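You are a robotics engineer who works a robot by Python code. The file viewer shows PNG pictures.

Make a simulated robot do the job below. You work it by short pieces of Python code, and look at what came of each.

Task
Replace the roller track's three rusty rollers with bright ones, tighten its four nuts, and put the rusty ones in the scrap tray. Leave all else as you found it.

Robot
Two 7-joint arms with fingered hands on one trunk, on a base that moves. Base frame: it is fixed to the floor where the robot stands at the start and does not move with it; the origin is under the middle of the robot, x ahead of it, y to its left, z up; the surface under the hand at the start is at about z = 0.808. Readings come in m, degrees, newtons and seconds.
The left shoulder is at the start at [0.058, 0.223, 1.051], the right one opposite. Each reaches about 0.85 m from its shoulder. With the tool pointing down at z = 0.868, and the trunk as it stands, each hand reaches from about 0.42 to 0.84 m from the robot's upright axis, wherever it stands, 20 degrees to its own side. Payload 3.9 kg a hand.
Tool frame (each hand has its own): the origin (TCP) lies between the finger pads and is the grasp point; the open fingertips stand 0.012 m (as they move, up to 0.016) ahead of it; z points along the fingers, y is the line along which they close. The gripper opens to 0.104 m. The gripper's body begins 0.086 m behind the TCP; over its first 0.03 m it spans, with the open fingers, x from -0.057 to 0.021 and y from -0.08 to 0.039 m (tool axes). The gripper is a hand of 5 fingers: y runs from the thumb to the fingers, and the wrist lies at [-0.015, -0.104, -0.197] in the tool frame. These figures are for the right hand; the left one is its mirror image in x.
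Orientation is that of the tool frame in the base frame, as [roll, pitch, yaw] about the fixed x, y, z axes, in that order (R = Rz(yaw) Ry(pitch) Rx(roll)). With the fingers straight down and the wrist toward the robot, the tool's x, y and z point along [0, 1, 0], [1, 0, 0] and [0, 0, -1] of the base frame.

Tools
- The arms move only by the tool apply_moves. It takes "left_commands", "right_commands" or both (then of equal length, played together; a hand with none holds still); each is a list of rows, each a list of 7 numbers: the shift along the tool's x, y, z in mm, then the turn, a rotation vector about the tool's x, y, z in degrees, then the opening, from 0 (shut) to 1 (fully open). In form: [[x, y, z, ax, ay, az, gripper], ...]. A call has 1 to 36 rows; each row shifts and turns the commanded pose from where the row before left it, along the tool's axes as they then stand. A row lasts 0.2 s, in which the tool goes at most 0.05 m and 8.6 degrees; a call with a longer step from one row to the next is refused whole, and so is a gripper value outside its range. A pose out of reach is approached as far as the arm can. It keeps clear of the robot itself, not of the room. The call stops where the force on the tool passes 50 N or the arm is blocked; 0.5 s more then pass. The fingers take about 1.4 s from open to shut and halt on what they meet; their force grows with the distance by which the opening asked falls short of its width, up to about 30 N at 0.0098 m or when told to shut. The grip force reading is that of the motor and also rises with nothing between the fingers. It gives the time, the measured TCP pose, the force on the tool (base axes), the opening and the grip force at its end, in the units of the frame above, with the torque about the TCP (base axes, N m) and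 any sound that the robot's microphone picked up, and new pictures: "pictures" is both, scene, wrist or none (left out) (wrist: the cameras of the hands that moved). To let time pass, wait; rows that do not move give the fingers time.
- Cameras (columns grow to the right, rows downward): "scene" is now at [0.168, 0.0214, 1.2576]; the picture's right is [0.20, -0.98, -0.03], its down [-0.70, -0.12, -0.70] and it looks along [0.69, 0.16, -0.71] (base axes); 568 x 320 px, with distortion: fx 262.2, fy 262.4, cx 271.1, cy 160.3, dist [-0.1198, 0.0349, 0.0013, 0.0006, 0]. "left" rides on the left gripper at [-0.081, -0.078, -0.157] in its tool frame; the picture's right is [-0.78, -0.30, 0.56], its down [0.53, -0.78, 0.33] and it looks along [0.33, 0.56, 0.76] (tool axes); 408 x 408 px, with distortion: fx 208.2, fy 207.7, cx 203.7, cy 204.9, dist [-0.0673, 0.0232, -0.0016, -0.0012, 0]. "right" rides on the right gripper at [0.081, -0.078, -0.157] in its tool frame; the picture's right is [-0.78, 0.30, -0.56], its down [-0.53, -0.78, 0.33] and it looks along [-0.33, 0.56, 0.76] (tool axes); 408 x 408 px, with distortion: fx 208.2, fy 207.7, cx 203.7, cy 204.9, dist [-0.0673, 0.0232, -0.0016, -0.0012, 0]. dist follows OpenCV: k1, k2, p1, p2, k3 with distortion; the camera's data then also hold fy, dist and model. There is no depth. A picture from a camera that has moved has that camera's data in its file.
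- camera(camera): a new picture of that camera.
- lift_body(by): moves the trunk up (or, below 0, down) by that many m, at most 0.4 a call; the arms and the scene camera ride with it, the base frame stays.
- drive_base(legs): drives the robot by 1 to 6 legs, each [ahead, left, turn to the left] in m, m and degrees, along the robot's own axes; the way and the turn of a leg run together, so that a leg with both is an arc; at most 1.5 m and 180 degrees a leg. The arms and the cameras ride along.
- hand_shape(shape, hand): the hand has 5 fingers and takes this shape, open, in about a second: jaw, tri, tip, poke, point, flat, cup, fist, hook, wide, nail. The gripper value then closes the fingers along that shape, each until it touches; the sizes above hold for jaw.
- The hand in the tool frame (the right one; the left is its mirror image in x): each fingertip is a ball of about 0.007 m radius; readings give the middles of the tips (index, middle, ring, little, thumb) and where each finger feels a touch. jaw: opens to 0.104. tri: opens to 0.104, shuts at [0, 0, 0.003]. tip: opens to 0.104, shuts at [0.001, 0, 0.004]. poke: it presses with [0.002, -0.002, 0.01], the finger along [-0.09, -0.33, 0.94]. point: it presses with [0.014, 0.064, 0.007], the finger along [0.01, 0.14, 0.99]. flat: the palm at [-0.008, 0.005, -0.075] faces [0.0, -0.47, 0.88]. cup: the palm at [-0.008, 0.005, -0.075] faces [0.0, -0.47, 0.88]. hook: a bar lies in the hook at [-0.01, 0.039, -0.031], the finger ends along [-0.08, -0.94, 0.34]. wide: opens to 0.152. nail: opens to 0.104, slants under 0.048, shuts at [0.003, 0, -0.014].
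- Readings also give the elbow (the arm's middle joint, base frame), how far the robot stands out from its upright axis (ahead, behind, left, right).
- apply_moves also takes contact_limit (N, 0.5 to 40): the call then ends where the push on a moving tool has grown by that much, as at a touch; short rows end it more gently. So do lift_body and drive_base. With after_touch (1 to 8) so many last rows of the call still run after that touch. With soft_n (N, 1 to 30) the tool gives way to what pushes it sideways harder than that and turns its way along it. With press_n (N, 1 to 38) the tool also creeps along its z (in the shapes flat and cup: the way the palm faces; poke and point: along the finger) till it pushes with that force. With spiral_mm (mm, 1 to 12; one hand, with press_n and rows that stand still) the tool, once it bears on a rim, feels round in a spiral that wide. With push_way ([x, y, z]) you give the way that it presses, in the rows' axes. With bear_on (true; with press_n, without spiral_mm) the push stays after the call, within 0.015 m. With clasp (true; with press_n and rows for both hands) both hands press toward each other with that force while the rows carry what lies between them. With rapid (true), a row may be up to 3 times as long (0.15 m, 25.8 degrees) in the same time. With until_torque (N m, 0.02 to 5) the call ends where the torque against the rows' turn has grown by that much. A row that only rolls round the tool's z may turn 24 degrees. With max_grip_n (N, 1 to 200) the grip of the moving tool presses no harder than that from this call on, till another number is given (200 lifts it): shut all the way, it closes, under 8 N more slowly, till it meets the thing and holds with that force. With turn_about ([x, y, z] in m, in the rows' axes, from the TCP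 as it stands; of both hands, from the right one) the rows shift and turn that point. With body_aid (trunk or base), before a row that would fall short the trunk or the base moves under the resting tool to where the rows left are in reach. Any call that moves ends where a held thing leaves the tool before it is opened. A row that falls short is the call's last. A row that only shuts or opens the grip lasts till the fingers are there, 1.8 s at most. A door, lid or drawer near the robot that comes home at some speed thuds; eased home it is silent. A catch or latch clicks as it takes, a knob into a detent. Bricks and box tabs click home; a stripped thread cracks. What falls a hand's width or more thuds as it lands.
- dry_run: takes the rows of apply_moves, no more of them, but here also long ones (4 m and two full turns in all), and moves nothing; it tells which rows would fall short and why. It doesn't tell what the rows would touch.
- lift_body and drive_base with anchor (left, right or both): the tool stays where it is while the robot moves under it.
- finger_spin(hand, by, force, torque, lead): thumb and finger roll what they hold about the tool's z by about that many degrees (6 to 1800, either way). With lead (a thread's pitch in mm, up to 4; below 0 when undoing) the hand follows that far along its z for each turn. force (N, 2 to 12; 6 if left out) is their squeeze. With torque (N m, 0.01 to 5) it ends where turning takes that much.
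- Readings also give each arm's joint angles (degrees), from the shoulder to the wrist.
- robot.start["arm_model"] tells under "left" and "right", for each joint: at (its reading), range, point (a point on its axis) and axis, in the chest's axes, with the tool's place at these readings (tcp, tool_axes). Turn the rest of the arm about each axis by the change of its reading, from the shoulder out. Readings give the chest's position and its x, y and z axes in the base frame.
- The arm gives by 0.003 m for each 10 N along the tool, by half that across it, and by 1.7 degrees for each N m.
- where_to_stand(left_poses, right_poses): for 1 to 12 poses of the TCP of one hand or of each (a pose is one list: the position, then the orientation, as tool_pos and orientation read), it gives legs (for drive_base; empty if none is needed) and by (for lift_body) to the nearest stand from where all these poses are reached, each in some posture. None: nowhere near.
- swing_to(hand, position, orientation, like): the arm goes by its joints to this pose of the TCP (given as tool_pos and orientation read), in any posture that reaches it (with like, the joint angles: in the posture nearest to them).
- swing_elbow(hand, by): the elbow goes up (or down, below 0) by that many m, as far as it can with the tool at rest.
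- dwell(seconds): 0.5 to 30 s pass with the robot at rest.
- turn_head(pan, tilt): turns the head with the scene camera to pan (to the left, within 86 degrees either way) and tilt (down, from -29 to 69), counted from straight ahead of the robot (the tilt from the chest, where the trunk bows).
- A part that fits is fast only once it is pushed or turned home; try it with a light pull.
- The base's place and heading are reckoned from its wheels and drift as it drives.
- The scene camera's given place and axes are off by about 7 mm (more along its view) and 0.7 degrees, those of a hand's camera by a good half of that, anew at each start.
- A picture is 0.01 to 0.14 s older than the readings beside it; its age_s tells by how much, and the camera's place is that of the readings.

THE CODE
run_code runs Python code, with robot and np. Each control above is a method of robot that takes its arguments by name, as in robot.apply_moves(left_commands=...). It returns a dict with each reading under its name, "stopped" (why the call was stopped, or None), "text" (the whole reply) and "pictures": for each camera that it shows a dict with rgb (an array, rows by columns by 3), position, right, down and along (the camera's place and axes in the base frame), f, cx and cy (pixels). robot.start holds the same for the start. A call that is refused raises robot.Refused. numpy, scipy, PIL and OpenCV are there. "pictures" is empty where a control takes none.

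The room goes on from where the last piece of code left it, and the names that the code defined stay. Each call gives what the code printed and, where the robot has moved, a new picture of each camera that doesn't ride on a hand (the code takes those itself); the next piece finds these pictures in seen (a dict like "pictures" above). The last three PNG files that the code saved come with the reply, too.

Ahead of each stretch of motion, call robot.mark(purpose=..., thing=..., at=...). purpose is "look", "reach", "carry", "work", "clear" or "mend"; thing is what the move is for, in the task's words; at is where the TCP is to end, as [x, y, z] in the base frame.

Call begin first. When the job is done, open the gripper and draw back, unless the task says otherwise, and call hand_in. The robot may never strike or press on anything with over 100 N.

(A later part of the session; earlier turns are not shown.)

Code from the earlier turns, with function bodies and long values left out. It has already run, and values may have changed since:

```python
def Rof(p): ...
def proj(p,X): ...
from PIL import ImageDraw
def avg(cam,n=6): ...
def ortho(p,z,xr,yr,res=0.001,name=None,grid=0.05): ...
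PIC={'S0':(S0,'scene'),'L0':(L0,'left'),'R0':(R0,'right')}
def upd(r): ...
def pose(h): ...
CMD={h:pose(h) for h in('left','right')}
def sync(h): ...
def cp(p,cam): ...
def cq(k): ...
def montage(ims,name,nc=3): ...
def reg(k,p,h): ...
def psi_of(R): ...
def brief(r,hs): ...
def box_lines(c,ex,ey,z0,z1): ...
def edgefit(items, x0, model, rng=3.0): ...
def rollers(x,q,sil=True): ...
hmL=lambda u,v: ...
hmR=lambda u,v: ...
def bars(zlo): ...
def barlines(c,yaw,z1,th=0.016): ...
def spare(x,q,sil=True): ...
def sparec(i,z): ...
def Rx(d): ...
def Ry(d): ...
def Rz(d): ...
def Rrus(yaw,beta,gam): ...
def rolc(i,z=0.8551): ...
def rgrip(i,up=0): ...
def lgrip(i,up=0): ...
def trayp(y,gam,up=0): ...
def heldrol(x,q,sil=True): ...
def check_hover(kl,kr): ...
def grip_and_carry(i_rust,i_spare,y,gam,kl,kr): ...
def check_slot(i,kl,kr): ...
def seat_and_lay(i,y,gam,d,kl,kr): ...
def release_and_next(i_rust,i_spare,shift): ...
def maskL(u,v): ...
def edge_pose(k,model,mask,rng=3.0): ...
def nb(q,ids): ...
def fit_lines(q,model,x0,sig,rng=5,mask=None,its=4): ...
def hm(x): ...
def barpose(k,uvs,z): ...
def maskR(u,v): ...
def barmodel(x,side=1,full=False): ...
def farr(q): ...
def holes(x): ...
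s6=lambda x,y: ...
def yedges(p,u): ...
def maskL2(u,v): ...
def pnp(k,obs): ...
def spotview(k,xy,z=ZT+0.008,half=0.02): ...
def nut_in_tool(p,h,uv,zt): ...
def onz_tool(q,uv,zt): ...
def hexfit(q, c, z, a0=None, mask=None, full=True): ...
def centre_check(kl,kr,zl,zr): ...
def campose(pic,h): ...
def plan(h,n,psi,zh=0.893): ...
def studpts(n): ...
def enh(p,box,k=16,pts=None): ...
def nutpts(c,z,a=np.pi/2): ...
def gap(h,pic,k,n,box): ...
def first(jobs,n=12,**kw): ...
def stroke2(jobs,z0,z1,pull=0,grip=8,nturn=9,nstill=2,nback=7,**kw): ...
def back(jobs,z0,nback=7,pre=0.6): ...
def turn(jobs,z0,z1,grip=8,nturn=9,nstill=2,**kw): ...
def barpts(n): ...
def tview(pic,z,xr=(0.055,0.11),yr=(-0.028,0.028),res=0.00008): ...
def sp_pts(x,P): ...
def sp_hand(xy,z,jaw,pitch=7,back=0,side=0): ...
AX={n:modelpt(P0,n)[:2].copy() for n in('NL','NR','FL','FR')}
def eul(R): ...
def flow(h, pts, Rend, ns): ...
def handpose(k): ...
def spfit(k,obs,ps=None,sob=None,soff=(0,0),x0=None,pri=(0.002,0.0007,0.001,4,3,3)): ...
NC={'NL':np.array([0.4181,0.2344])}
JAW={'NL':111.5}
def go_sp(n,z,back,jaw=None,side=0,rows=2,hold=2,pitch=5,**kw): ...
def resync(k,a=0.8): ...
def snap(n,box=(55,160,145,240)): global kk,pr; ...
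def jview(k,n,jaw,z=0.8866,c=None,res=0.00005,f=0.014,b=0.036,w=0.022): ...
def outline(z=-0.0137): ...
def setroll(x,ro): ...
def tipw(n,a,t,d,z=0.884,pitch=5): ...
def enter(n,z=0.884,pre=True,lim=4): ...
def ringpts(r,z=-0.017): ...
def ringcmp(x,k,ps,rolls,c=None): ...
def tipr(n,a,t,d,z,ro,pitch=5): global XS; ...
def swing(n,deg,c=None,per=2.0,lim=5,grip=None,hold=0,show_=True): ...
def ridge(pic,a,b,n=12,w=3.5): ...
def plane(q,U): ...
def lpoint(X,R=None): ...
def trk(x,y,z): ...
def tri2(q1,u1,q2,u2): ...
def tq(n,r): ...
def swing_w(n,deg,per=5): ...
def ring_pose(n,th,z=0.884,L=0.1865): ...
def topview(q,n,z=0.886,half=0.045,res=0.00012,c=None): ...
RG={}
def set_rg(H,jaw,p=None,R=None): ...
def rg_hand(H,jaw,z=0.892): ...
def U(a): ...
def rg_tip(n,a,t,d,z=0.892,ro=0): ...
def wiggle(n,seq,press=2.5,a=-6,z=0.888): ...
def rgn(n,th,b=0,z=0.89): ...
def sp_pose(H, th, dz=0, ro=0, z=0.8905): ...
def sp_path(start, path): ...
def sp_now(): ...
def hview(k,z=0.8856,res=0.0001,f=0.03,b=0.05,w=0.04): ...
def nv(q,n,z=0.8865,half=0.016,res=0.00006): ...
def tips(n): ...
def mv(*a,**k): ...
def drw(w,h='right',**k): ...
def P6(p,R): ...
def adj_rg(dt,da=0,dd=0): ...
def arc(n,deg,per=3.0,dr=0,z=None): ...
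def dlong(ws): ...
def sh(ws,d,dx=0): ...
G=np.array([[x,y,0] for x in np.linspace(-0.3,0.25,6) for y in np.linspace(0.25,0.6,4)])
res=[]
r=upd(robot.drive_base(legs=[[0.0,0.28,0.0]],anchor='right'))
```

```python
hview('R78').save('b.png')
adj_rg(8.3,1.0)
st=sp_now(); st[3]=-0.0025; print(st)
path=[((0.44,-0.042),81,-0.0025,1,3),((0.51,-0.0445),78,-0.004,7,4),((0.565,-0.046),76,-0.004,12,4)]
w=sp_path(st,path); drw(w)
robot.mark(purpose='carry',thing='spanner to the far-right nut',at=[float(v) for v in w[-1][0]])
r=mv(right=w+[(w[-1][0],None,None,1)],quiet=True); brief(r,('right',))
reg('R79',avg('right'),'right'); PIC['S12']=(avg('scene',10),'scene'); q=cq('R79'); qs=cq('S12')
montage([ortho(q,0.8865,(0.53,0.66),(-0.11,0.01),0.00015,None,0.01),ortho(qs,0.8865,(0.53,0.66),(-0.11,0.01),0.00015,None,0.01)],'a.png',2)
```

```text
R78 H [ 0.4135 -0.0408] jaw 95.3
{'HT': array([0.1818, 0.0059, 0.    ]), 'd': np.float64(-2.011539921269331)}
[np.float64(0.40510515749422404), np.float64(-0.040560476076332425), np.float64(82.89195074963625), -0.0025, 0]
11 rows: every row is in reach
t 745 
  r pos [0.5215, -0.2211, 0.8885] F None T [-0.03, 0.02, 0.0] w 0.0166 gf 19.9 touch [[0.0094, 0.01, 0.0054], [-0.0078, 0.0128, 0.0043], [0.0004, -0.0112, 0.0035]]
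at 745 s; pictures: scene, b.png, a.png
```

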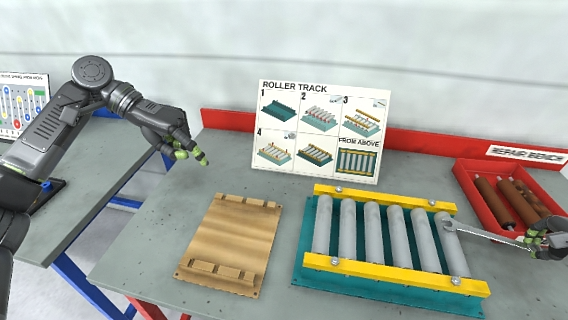

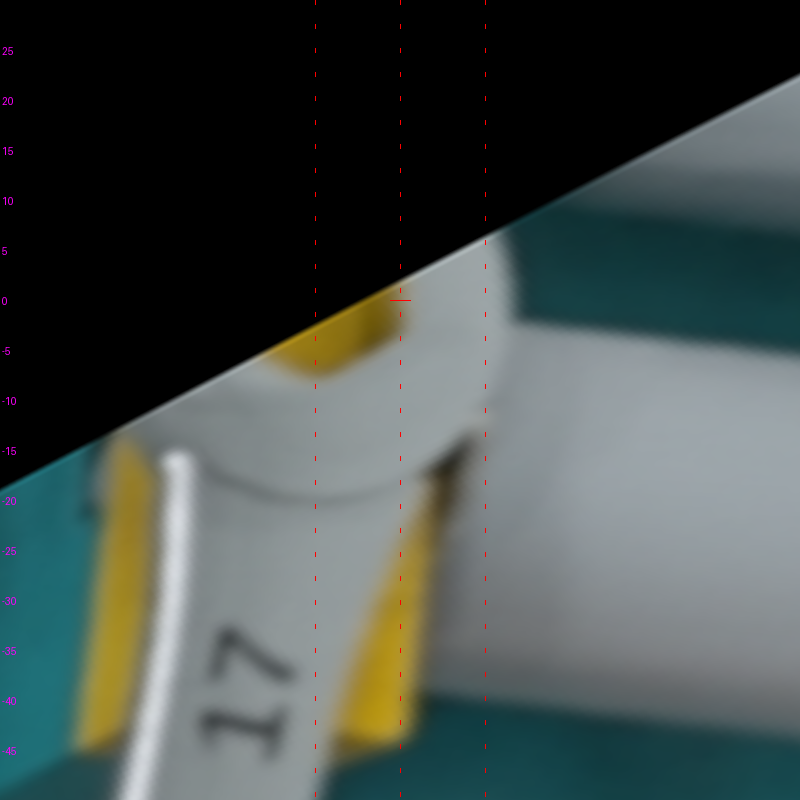

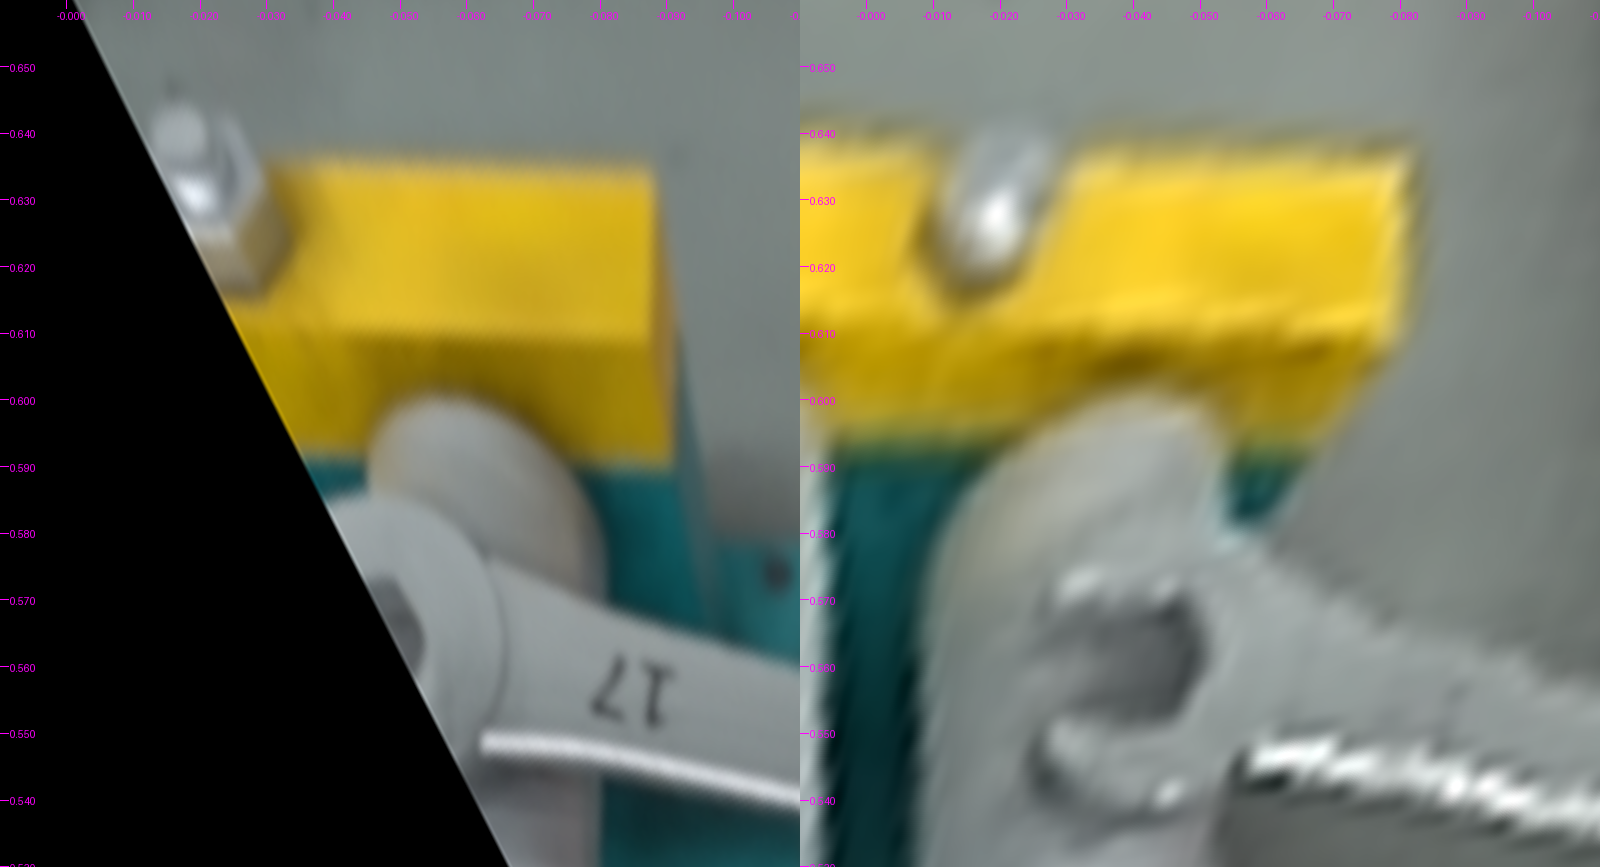

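```python
NC['FR']=np.array([0.6328,-0.0203]); JAW['FR']=90.5
adj_rg(1.0,1.2); sync('right')
st=sp_now(); st[3]=-0.004; st[4]=12; print(st)
path=[((0.612,-0.0475),75.5,-0.0035,11,4),((0.620,-0.0475),75.5,-0.003,0,3),((0.633,-0.047),75.5,-0.0015,0,2)]
w=sp_path(st,path); drw(w)
robot.mark(purpose='carry',thing='spanner to the far-right nut',at=[float(v) for v in w[-1][0]])
r=mv(right=w+[(w[-1][0],None,None,1)],quiet=True); brief(r,('right',)); print(tips('FR'))
reg('R80',avg('right'),'right'); PIC['S13']=(avg('scene',10),'scene'); q=cq('R80'); qs=cq('S13')
montage([hview('R80'),ortho(qs,0.8856,(0.59,0.67),(-0.08,0.0),0.0001,None,0.01)],'a.png',2)
```

```text
{'HT': array([0.1827, 0.0046, 0.    ]), 'd': np.float64(-1.7034980959301786)}
[np.float64(0.5635983532589354), np.float64(-0.04325228635534892), np.float64(76.24516066398246), -0.004, 12]
9 rows: every row is in reach
t 747 
  r pos [0.5871, -0.2247, 0.8867] F None T [0.05, 0.0, 0.05] w 0.0166 gf 20.4 touch [[0.0087, 0.0101, 0.004], [-0.0082, 0.0121, 0.0044], [0.0005, -0.0122, 0.0033]]
(np.float64(-14.1), np.float64(0.3), np.float64(-0.2))
R80 H [ 0.6327 -0.0477] jaw 90.3
at 747 s; pictures: scene, a.png
```

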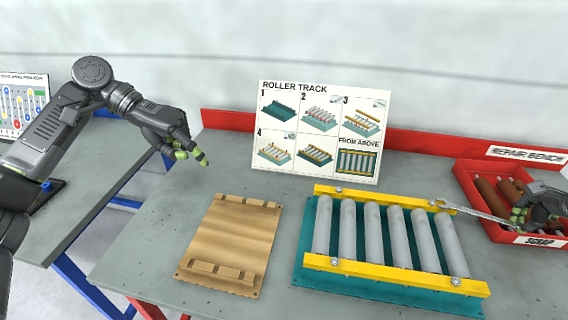

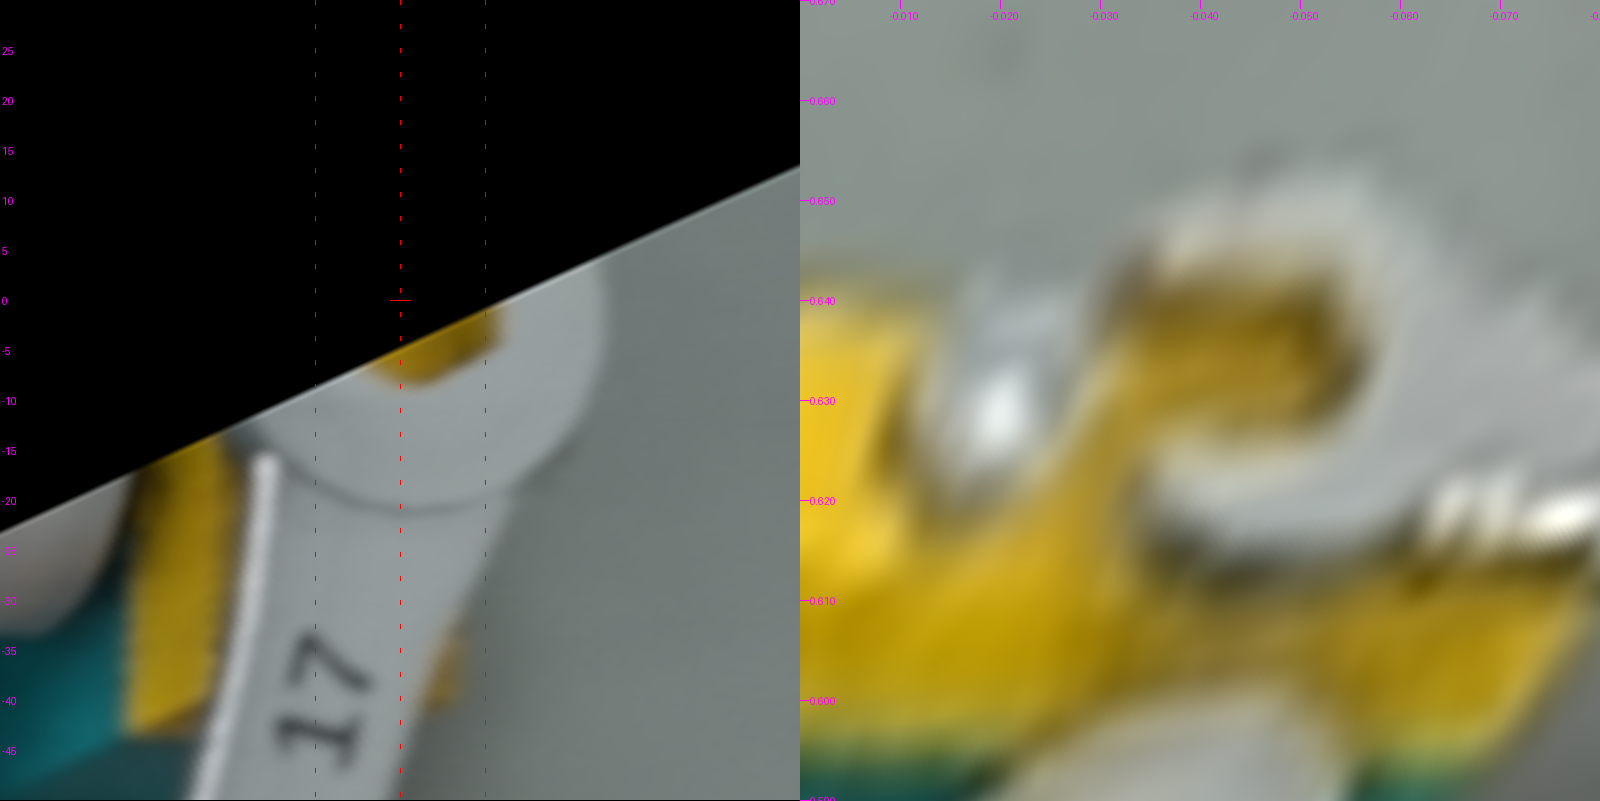

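```python
adj_rg(-1.5,0.3)
robot.mark(purpose='work',thing='spanner onto the far-right nut',at=[float(v) for v in rg_tip('FR',13,0,0,0.8905,0)[0]])
w=[(*rg_tip('FR',-9,0,0,0.8905,0),None,2),(*rg_tip('FR',0,0,0,0.8905,0),None,3),(*rg_tip('FR',13.5,0,0,0.8905,0),None,4)]
r=mv(right=w,contact_limit=3.5,quiet=True); brief(r,('right',)); print(tips('FR'),r['right_contact_force'])
reg('R81',avg('right'),'right'); PIC['S14']=(avg('scene',10),'scene'); qs=cq('S14')
montage([hview('R81'),ortho(qs,0.8856,(0.59,0.67),(-0.07,0.01),0.0001,None,0.01)],'a.png',2)
```

```text
{'HT': array([0.1834, 0.006 , 0.    ]), 'd': np.float64(-2.165560833938907)}
t 749 stopped in row 5 (right hand): the force on the tool changed by as much as was asked; the commanded pose now lies on the row's line, as far along as the tool got
  r pos [0.5865, -0.218, 0.8892] F None T [0.02, -0.01, -0.01] w 0.0166 gf 19.8 touch [[0.009, 0.0099, 0.0036], [-0.0081, 0.0124, 0.0043], [0.0011, -0.0125, 0.0029]]
(np.float64(-6.7), np.float64(0.9), np.float64(-0.2)) [0.2, -1.3, -0.4]
R81 H [ 0.6321 -0.0403] jaw 90.3
at 749 s; pictures: scene, a.png
```

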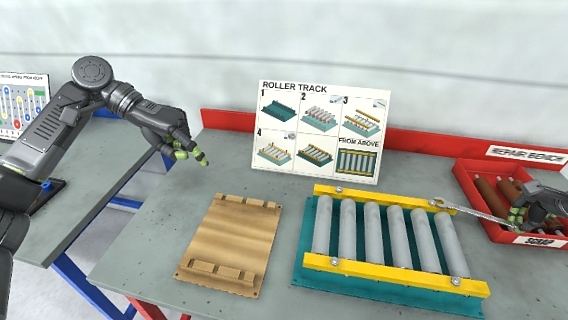

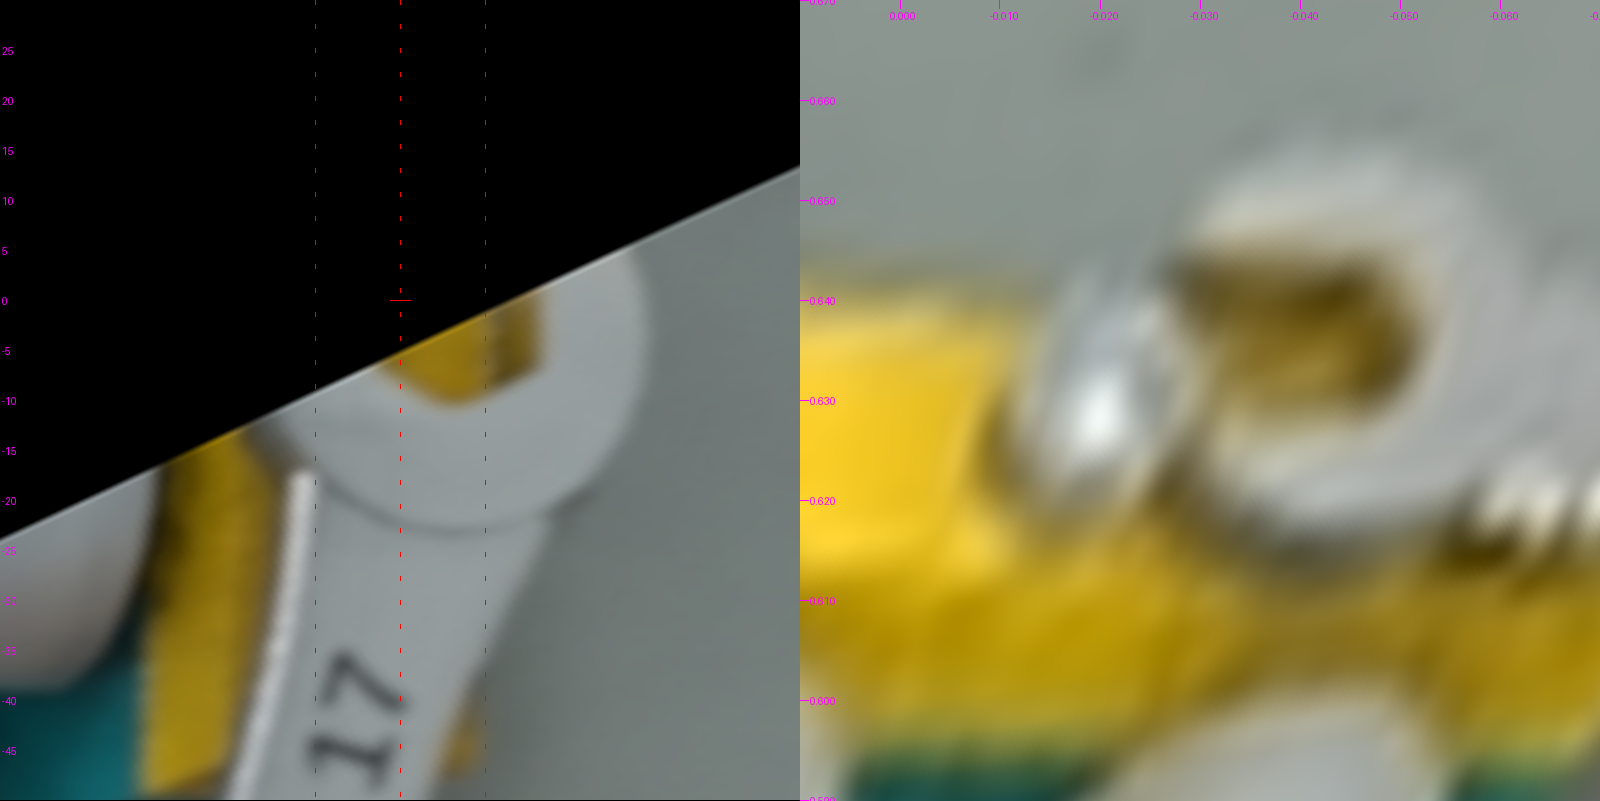

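```python
r=wiggle('FR',((5,0,0,2),(7,1.5,0,2),(6,-1.5,0,2),(5,0,0,2)),press=2.5,a=-6.7,z=0.8895); print(tips('FR'))
reg('R82',avg('right'),'right'); PIC['S14']=(avg('scene',10),'scene'); qs=cq('S14')
montage([hview('R82'),ortho(qs,0.8856,(0.59,0.67),(-0.07,0.01),0.0001,None,0.01)],'a.png',2)
```

```text
t 751 
  r pos [0.5828, -0.2171, 0.8874] F [0.21, -2.22, -0.33] T [0.05, -0.01, -0.03] w 0.0162 gf 20.0 touch [[0.0095, 0.0099, 0.0042], [-0.008, 0.0109, 0.0036], [0.0012, -0.0129, 0.0031]]
tips a,t -5.7 4.6
(np.float64(-5.7), np.float64(4.6), np.float64(-0.2))
R82 H [ 0.6284 -0.0394] jaw 90.3
at 751 s; pictures: scene, a.png
```

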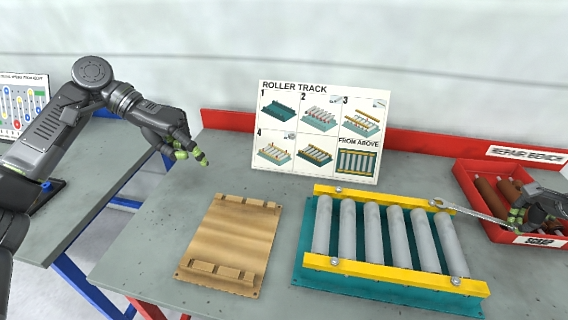

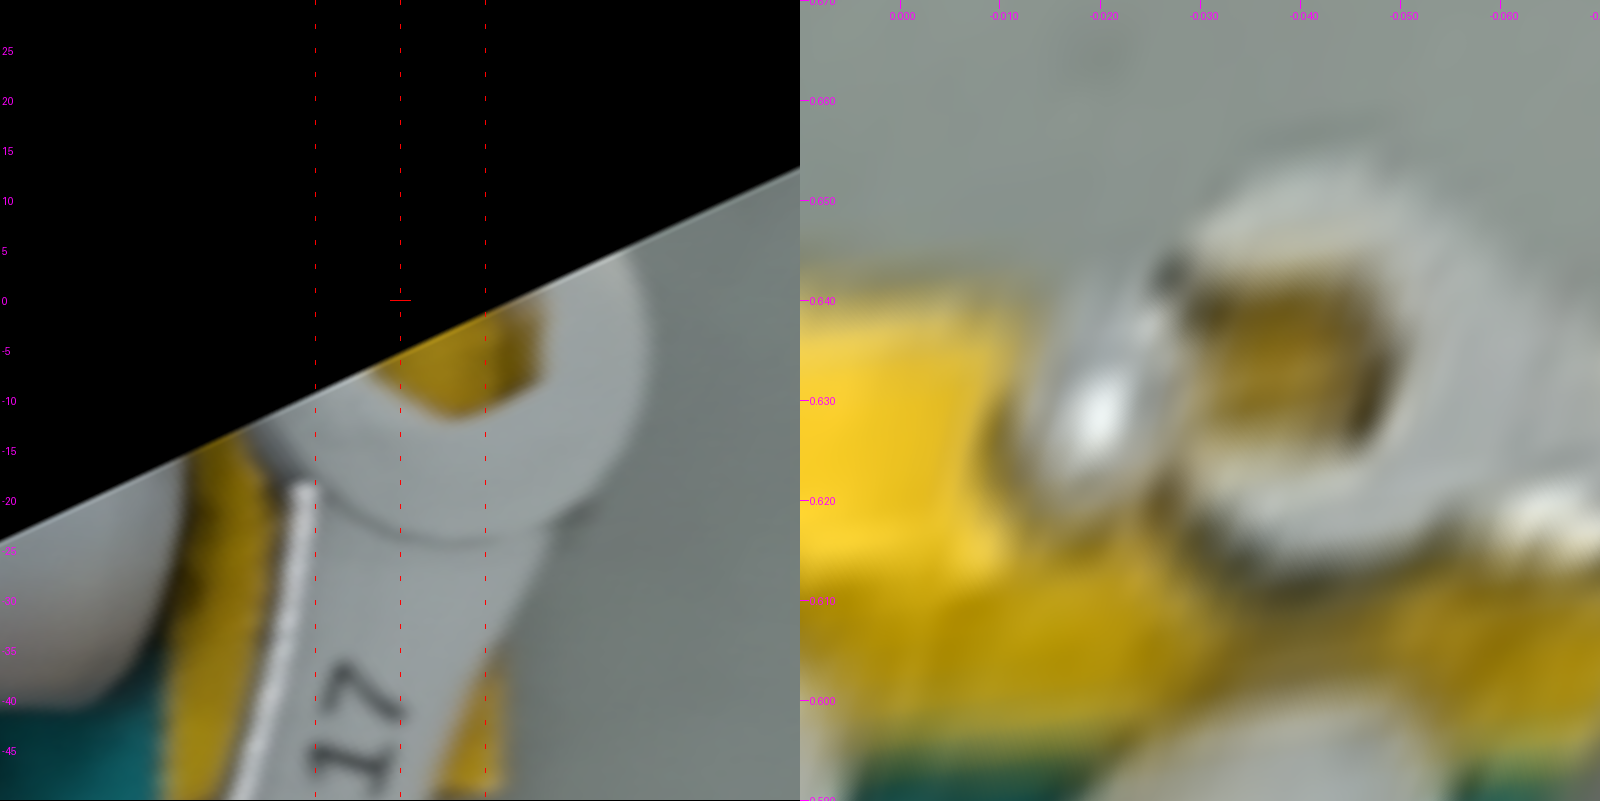

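```python
r=wiggle('FR',((8,0,0,2),(9.5,1.5,0,2),(8,-1.5,0,2),(7,0,0,2)),press=2.5,a=-5.7,z=0.889); print(tips('FR'))
reg('R83',avg('right'),'right'); PIC['S14']=(avg('scene',10),'scene'); qs=cq('S14')
montage([hview('R83'),ortho(qs,0.8856,(0.59,0.67),(-0.07,0.01),0.0001,None,0.01)],'a.png',2)
```

```text
t 753 
  r pos [0.5815, -0.2127, 0.8896] F [-0.12, -0.28, -0.73] T [0.03, -0.04, -0.03] w 0.0161 gf 20.3 touch [[0.0085, 0.0104, 0.0049], [-0.0071, 0.0108, 0.0036], [0.0007, -0.0123, 0.0032]]
tips a,t -1.1 6.8
(np.float64(-1.1), np.float64(6.8), np.float64(0.1))
R83 H [ 0.6261 -0.0347] jaw 90.6
at 753 s; pictures: scene, a.png
```

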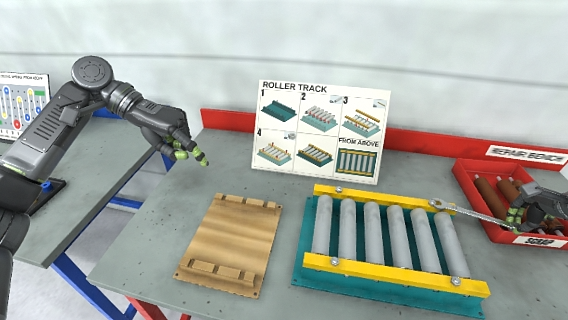

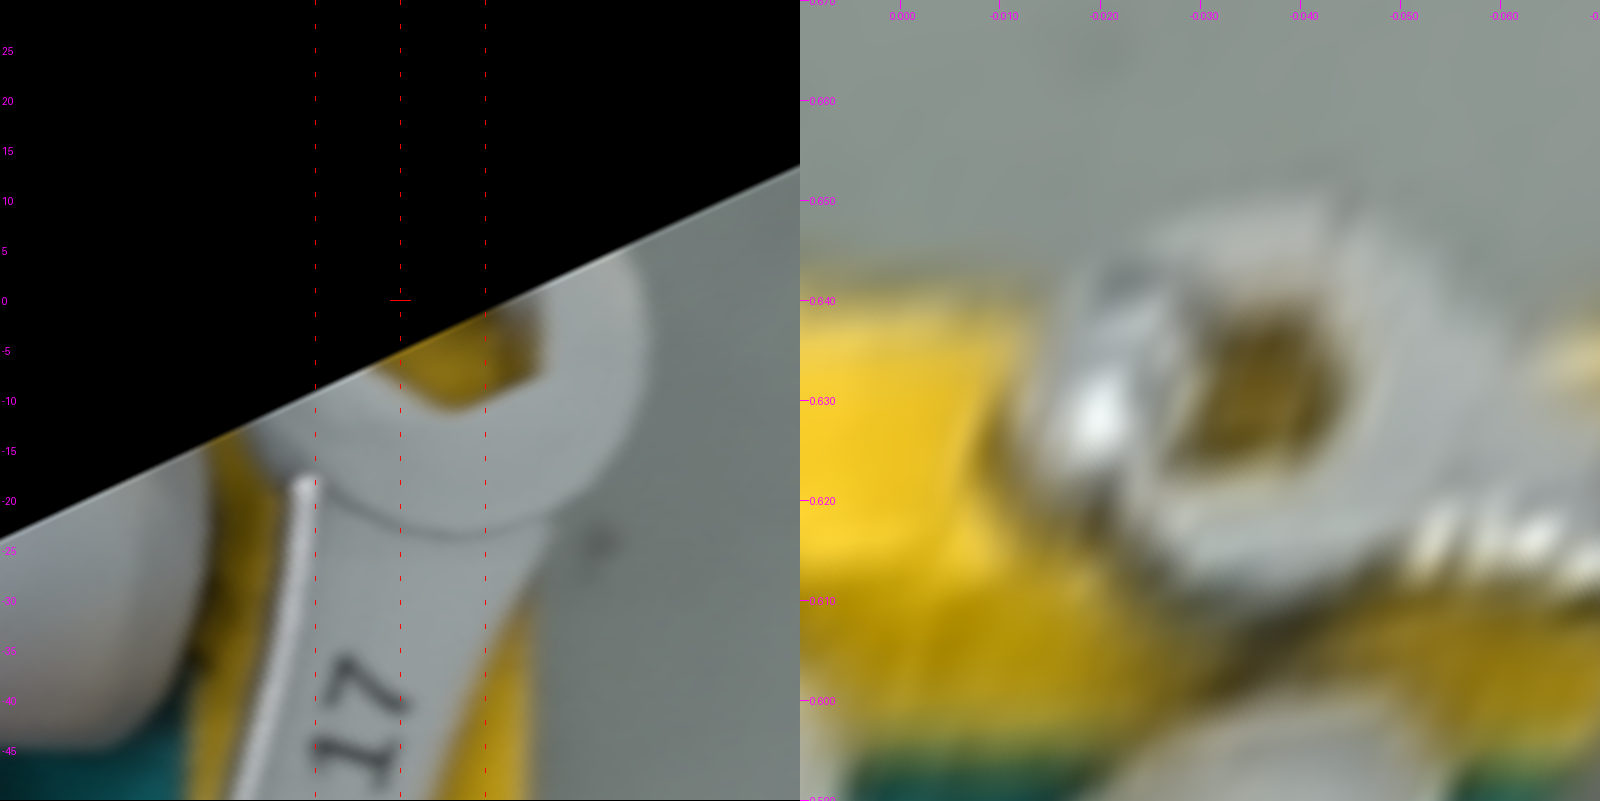

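```python
adj_rg(-5.5,-1.5,1.7); NC['FR']=np.array([0.6316,-0.0203]); print(tips('FR'))
w=[(*rg_tip('FR',14,0,0,0.8905,0),None,5)]
r=mv(right=w,contact_limit=4,quiet=True); brief(r,('right',)); print(tips('FR'),r['right_contact_force'])
reg('R84',avg('right'),'right'); PIC['S14']=(avg('scene',10),'scene'); qs=cq('S14')
montage([hview('R84'),ortho(qs,0.8856,(0.59,0.67),(-0.06,0.02),0.0001,None,0.01)],'a.png',2)
drw(arc('FR',100,per=3.2)); 
```

```text
{'HT': array([0.1831, 0.0117, 0.    ]), 'd': np.float64(-2.1597908733042446)}
(np.float64(-2.6), np.float64(0.1), np.float64(0.1))
t 755 
  r pos [0.5805, -0.1983, 0.8912] F None T [-0.01, -0.01, -0.04] w 0.0161 gf 20.2 touch [[0.0092, 0.01, 0.0043], [-0.0081, 0.0111, 0.0041], [0.0005, -0.0121, 0.0031]]
(np.float64(11.6), np.float64(0.3), np.float64(-0.1)) [-1.1, -2.1, -0.5]
R84 H [ 0.6313 -0.022 ] jaw 90.4
32 rows: every row is in reach
at 755 s; pictures: scene, a.png
```

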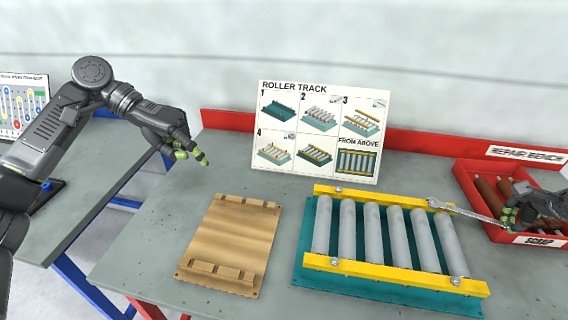

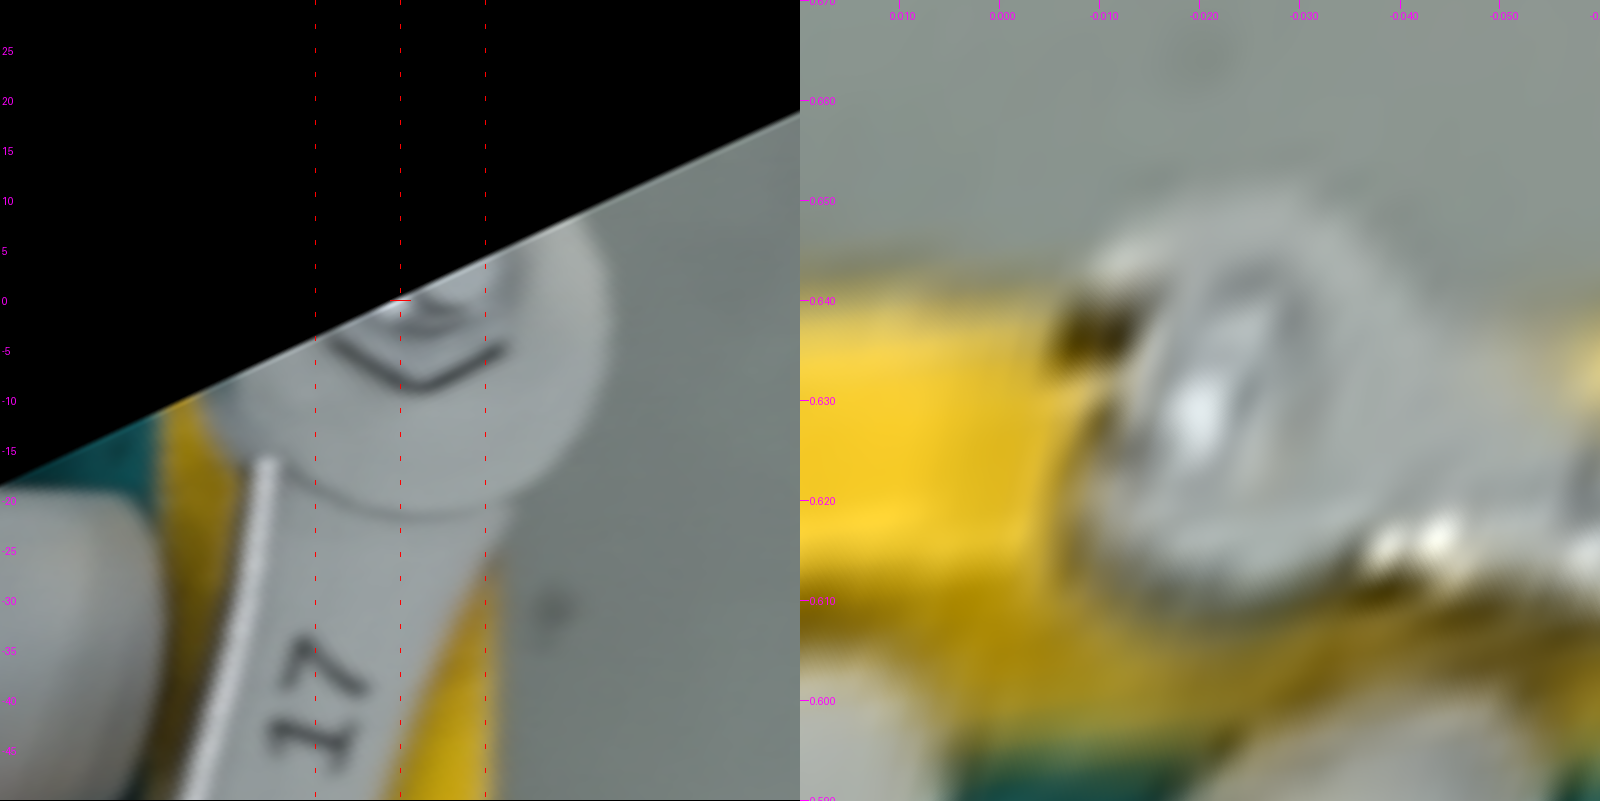

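```python
NC['FR']=np.array([0.6324,-0.0212])
p=CMD['right'][0]; rr=np.linalg.norm(p[:2]-NC['FR']); th0=np.degrees(np.arctan2(*(NC['FR']-p[:2])[::-1])); print(rr,th0)
w=arc('FR',100,per=3.2,dr=0.1838-rr,z=0.8912)
robot.mark(purpose='work',thing='tighten the far-right nut',at=[float(v) for v in w[-1][0]])
r=mv(right=w+[(w[-1][0],None,None,3)],quiet=True); brief(r,('right',)); print(tq('FR',r),r['right_joint angles'])
reg('R85',avg('right'),'right'); hview('R85').save('a.png')
drw(arc('FR',22,per=2.2))
```

```text
0.18219054850812497 73.61812488584461
t 762 
  r pos [0.4643, 0.0566, 0.8922] F [-5.16, -10.39, -0.46] T [-0.16, 0.1, 0.01] w 0.0157 gf 19.6 touch [[0.0088, 0.0122, 0.005], [-0.0093, 0.0149, 0.0046], [-0.0007, -0.0097, 0.0016]]
(2.1580069999999996, -24.835631546936025, array([ -5.16, -10.39,  -0.46])) [98.8, 26.7, -111.0, 87.8, 90.3, -109.4, 171.3]
R85 H [ 0.6294 -0.0234] jaw -9.4
10 rows: every row is in reach
at 762 s; pictures: scene, a.png
```

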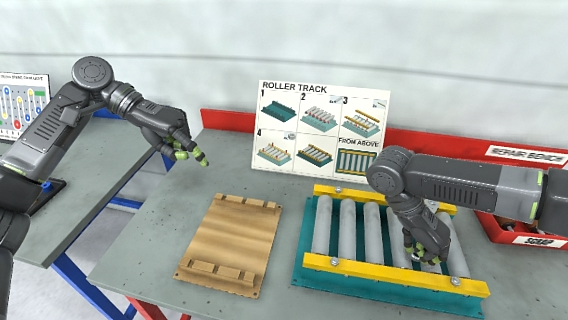

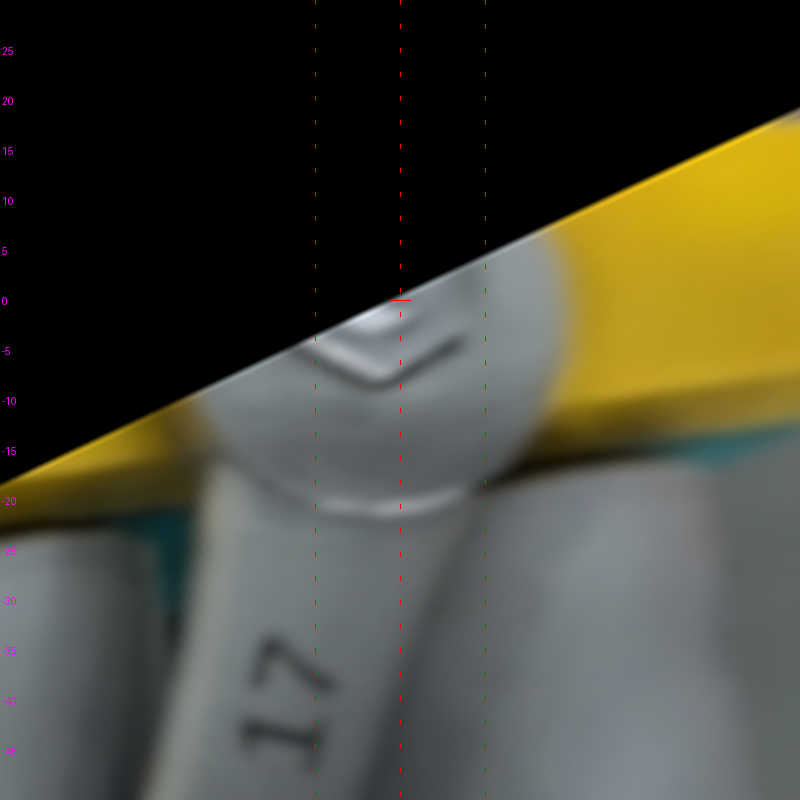

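```python
w=arc('FR',17,per=2.2)
robot.mark(purpose='work',thing='tighten the far-right nut',at=[float(v) for v in w[-1][0]])
r=mv(right=w+[(w[-1][0],None,None,3)],quiet=True); brief(r,('right',)); print(tq('FR',r),r['right_joint angles'])
reg('R86',avg('right'),'right'); hview('R86').save('a.png')
PIC['S15']=(avg('scene',12),'scene'); reg('L63',avg('left'),'left')
montage([nv(cq(k),'FL') for k in ('S15','S13','L63')],'b.png',3)
```

```text
t 764 
  r pos [0.4962, 0.1022, 0.8912] F [-8.67, -11.77, -0.6] T [-0.14, 0.08, 0.11] w 0.0172 gf 20.3 touch [[0.0076, 0.0131, 0.006], [-0.0098, 0.0149, 0.0046], [0.0003, -0.0092, 0.0013]]
(2.7829519999999994, -42.1772244951752, array([ -8.67, -11.77,  -0.6 ])) [109.2, 7.3, -136.5, 66.9, 121.5, -96.8, 172.5]
R86 H [ 0.6311 -0.0221] jaw -26.2
at 764 s; pictures: scene, a.png, b.png
```

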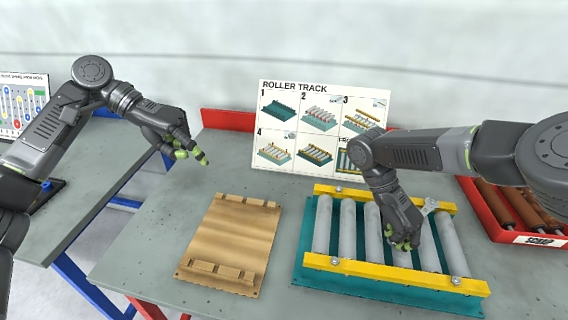

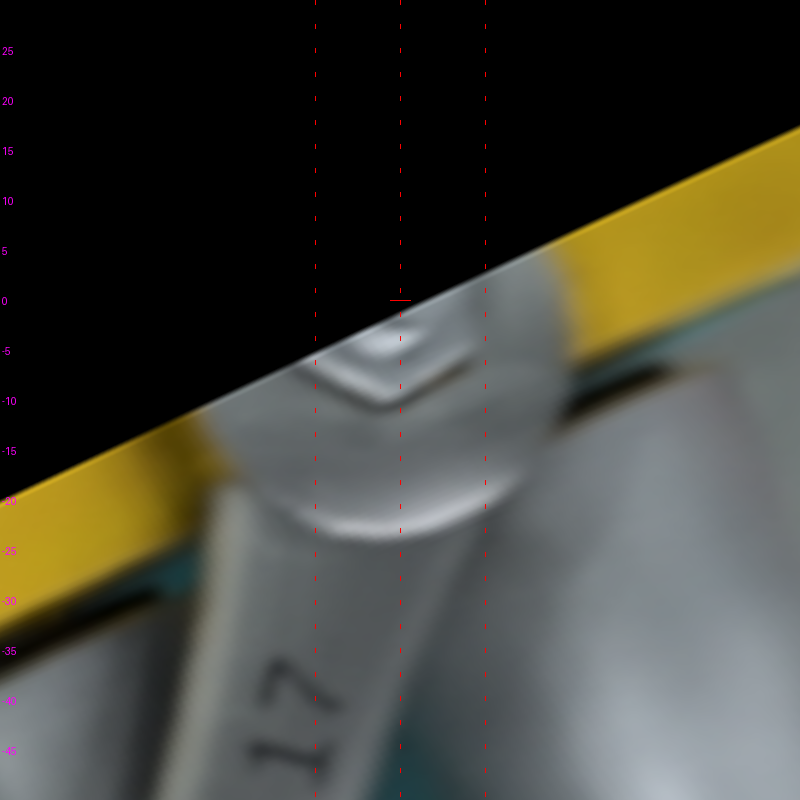

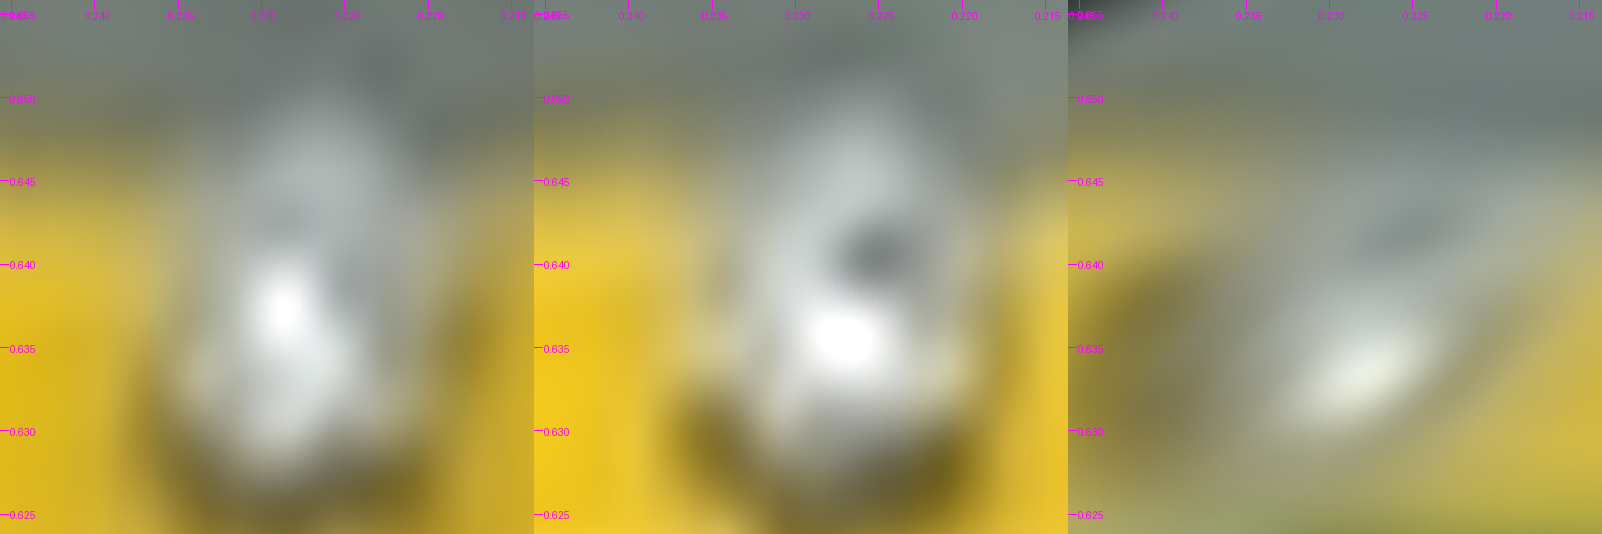

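```python
w=swing_w('FR',-4.8,per=1.6)
p,R=w[-1][0],w[-1][1]
th=np.degrees(np.arctan2(*(NC['FR']-p[:2])[::-1])); print(th, psi_of(R), psi_of(R)+90+RG['d'])
p2=p+np.array([*(-0.0255*U(th+15)),-0.001])
drw(w+[(p2,None,None,5)])
robot.mark(purpose='clear',thing='spanner off the far-right nut',at=[float(v) for v in p2])
r=mv(right=w,quiet=True)
r=mv(right=[(p2,None,None,5)],contact_limit=6,quiet=True); brief(r,('right',))
reg('R87',avg('right'),'right'); qs=cp(avg('scene',10),'scene')
montage([hview('R87'),ortho(qs,0.8856,(0.58,0.66),(-0.055,0.025),0.0001,None,0.01)],'a.png',2)
print([k for k in PIC if k[0]=='L'][-26:])
```

```text
-38.58187511415541 -124.54020912669574 -36.69999999999999
8 rows: every row is in reach
t 767 
  r pos [0.4646, 0.105, 0.8902] F None T [-0.02, 0.0, -0.02] w 0.0158 gf 20.6 touch [[0.0084, 0.0099, 0.0055], [-0.0084, 0.0115, 0.004], [-0.0003, -0.0118, 0.0037]]
R87 H [ 0.6093 -0.0079] jaw -21.5
['L38', 'L39', 'L40', 'L41', 'L42', 'L43', 'L44', 'L45', 'L46', 'L47', 'L48', 'L49', 'L50', 'L51', 'L52', 'L53', 'L54', 'L55', 'L56', 'L57', 'L58', 'L59', 'L60', 'L61', 'L62', 'L63']
at 767 s; pictures: scene, a.png
```

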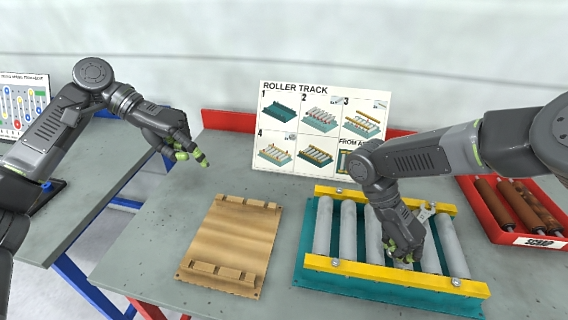

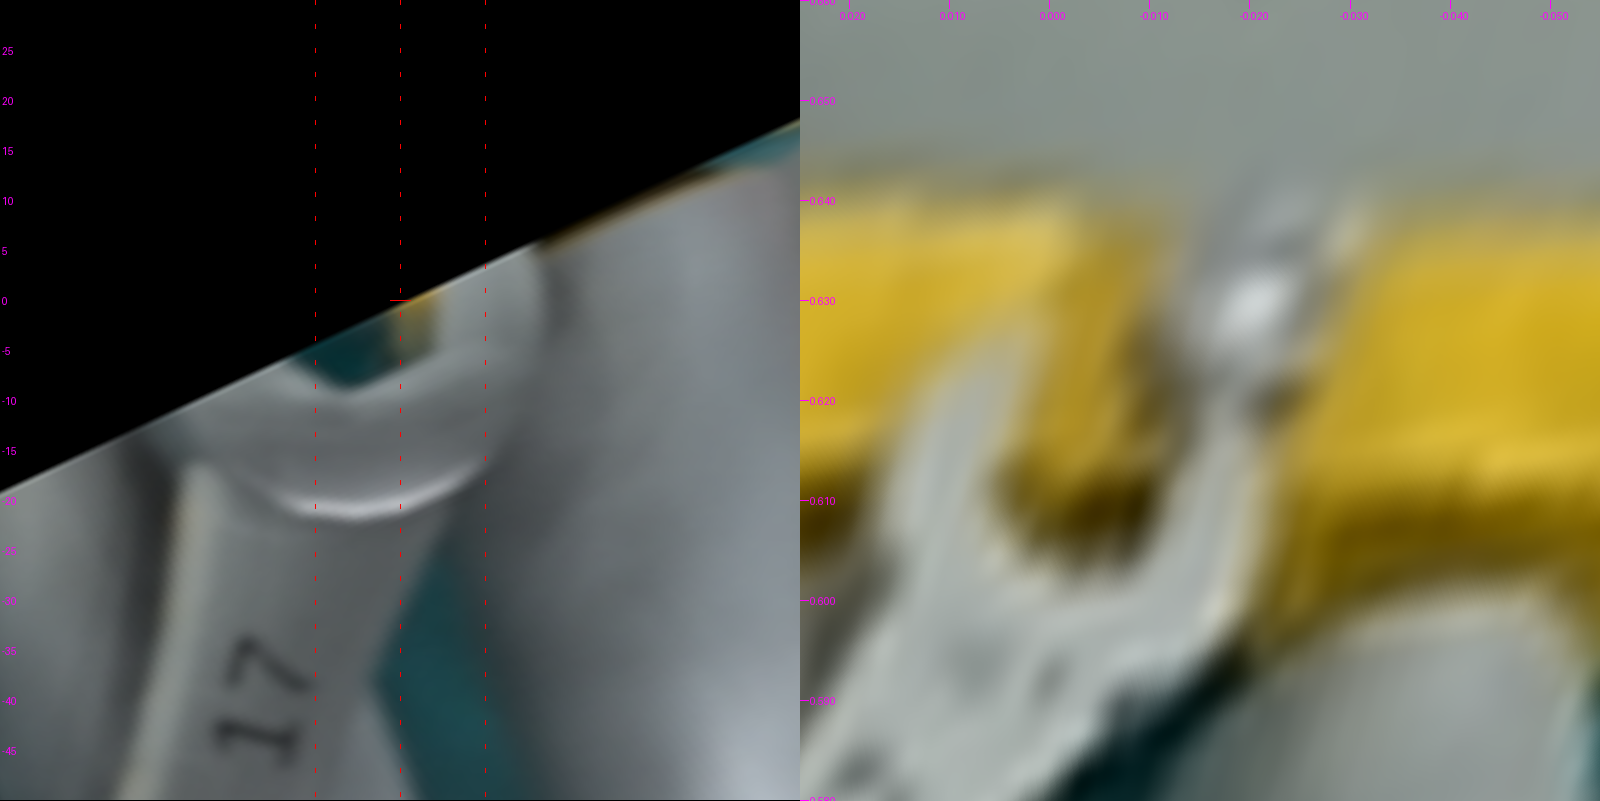

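```python
adj_rg(5,0)
X=np.array([*AX['FL'],0.8865]); L=[]
for k in [k for k in PIC if k[0]=='L' and k[1:].isdigit() and int(k[1:])>=40]+[k for k in PIC if k[0]=='R' and k[1:].isdigit() and 44<=int(k[1:])<=77]:
    q=cq(k); uv=proj(q,X)[0]; c=(X-q['position'])@Rof(q).T
    if c[2]>0 and 5<uv[0]<403 and 5<uv[1]<403 and abs(c[0]/c[2])<1.3 and abs(c[1]/c[2])<1.3: L.append((k,round(float(np.linalg.norm(c)),3)))
print(L)
ks=[k for k,d in L if d<0.36][-12:]; print(ks)
def lab(im,t): ImageDraw.Draw(im).text((200,20),t,fill=(255,255,255)); return im
montage([lab(nv(cq(k),'FL',res=0.00008),k) for k in ks],'a.png',4)
```

```text
{'HT': array([0.182 , 0.0068, 0.    ]), 'd': np.float64(-0.6195817466084832)}
[('L40', 0.2), ('L41', 0.197), ('L42', 0.193), ('L43', 0.187), ('L44', 0.355), ('L45', 0.351), ('L46', 0.352), ('L47', 0.352), ('L48', 0.352), ('L49', 0.352), ('L50', 0.351), ('L51', 0.357), ('L52', 0.357), ('L53', 0.357), ('L54', 0.369), ('L55', 0.369), ('L56', 0.369), ('L57', 0.369), ('L58', 0.369), ('L59', 0.368), ('L60', 0.37), ('L61', 0.37), ('L62', 0.369), ('L63', 0.607), ('R44', 0.471), ('R45', 0.467), ('R46', 0.469), ('R47', 0.426), ('R48', 0.422), ('R54', 0.299), ('R55', 0.292), ('R56', 0.292), ('R57', 0.301), ('R58', 0.296), ('R59', 0.296), ('R60', 0.298), ('R63', 0.361), ('R69', 0.308), ('R70', 0.331), ('R71', 0.326), ('R72', 0.329), ('R73', 0.334), ('R74', 0.345)]
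['R55', 'R56', 'R57', 'R58', 'R59', 'R60', 'R69', 'R70', 'R71', 'R72', 'R73', 'R74']
at 767 s; pictures: a.png
```

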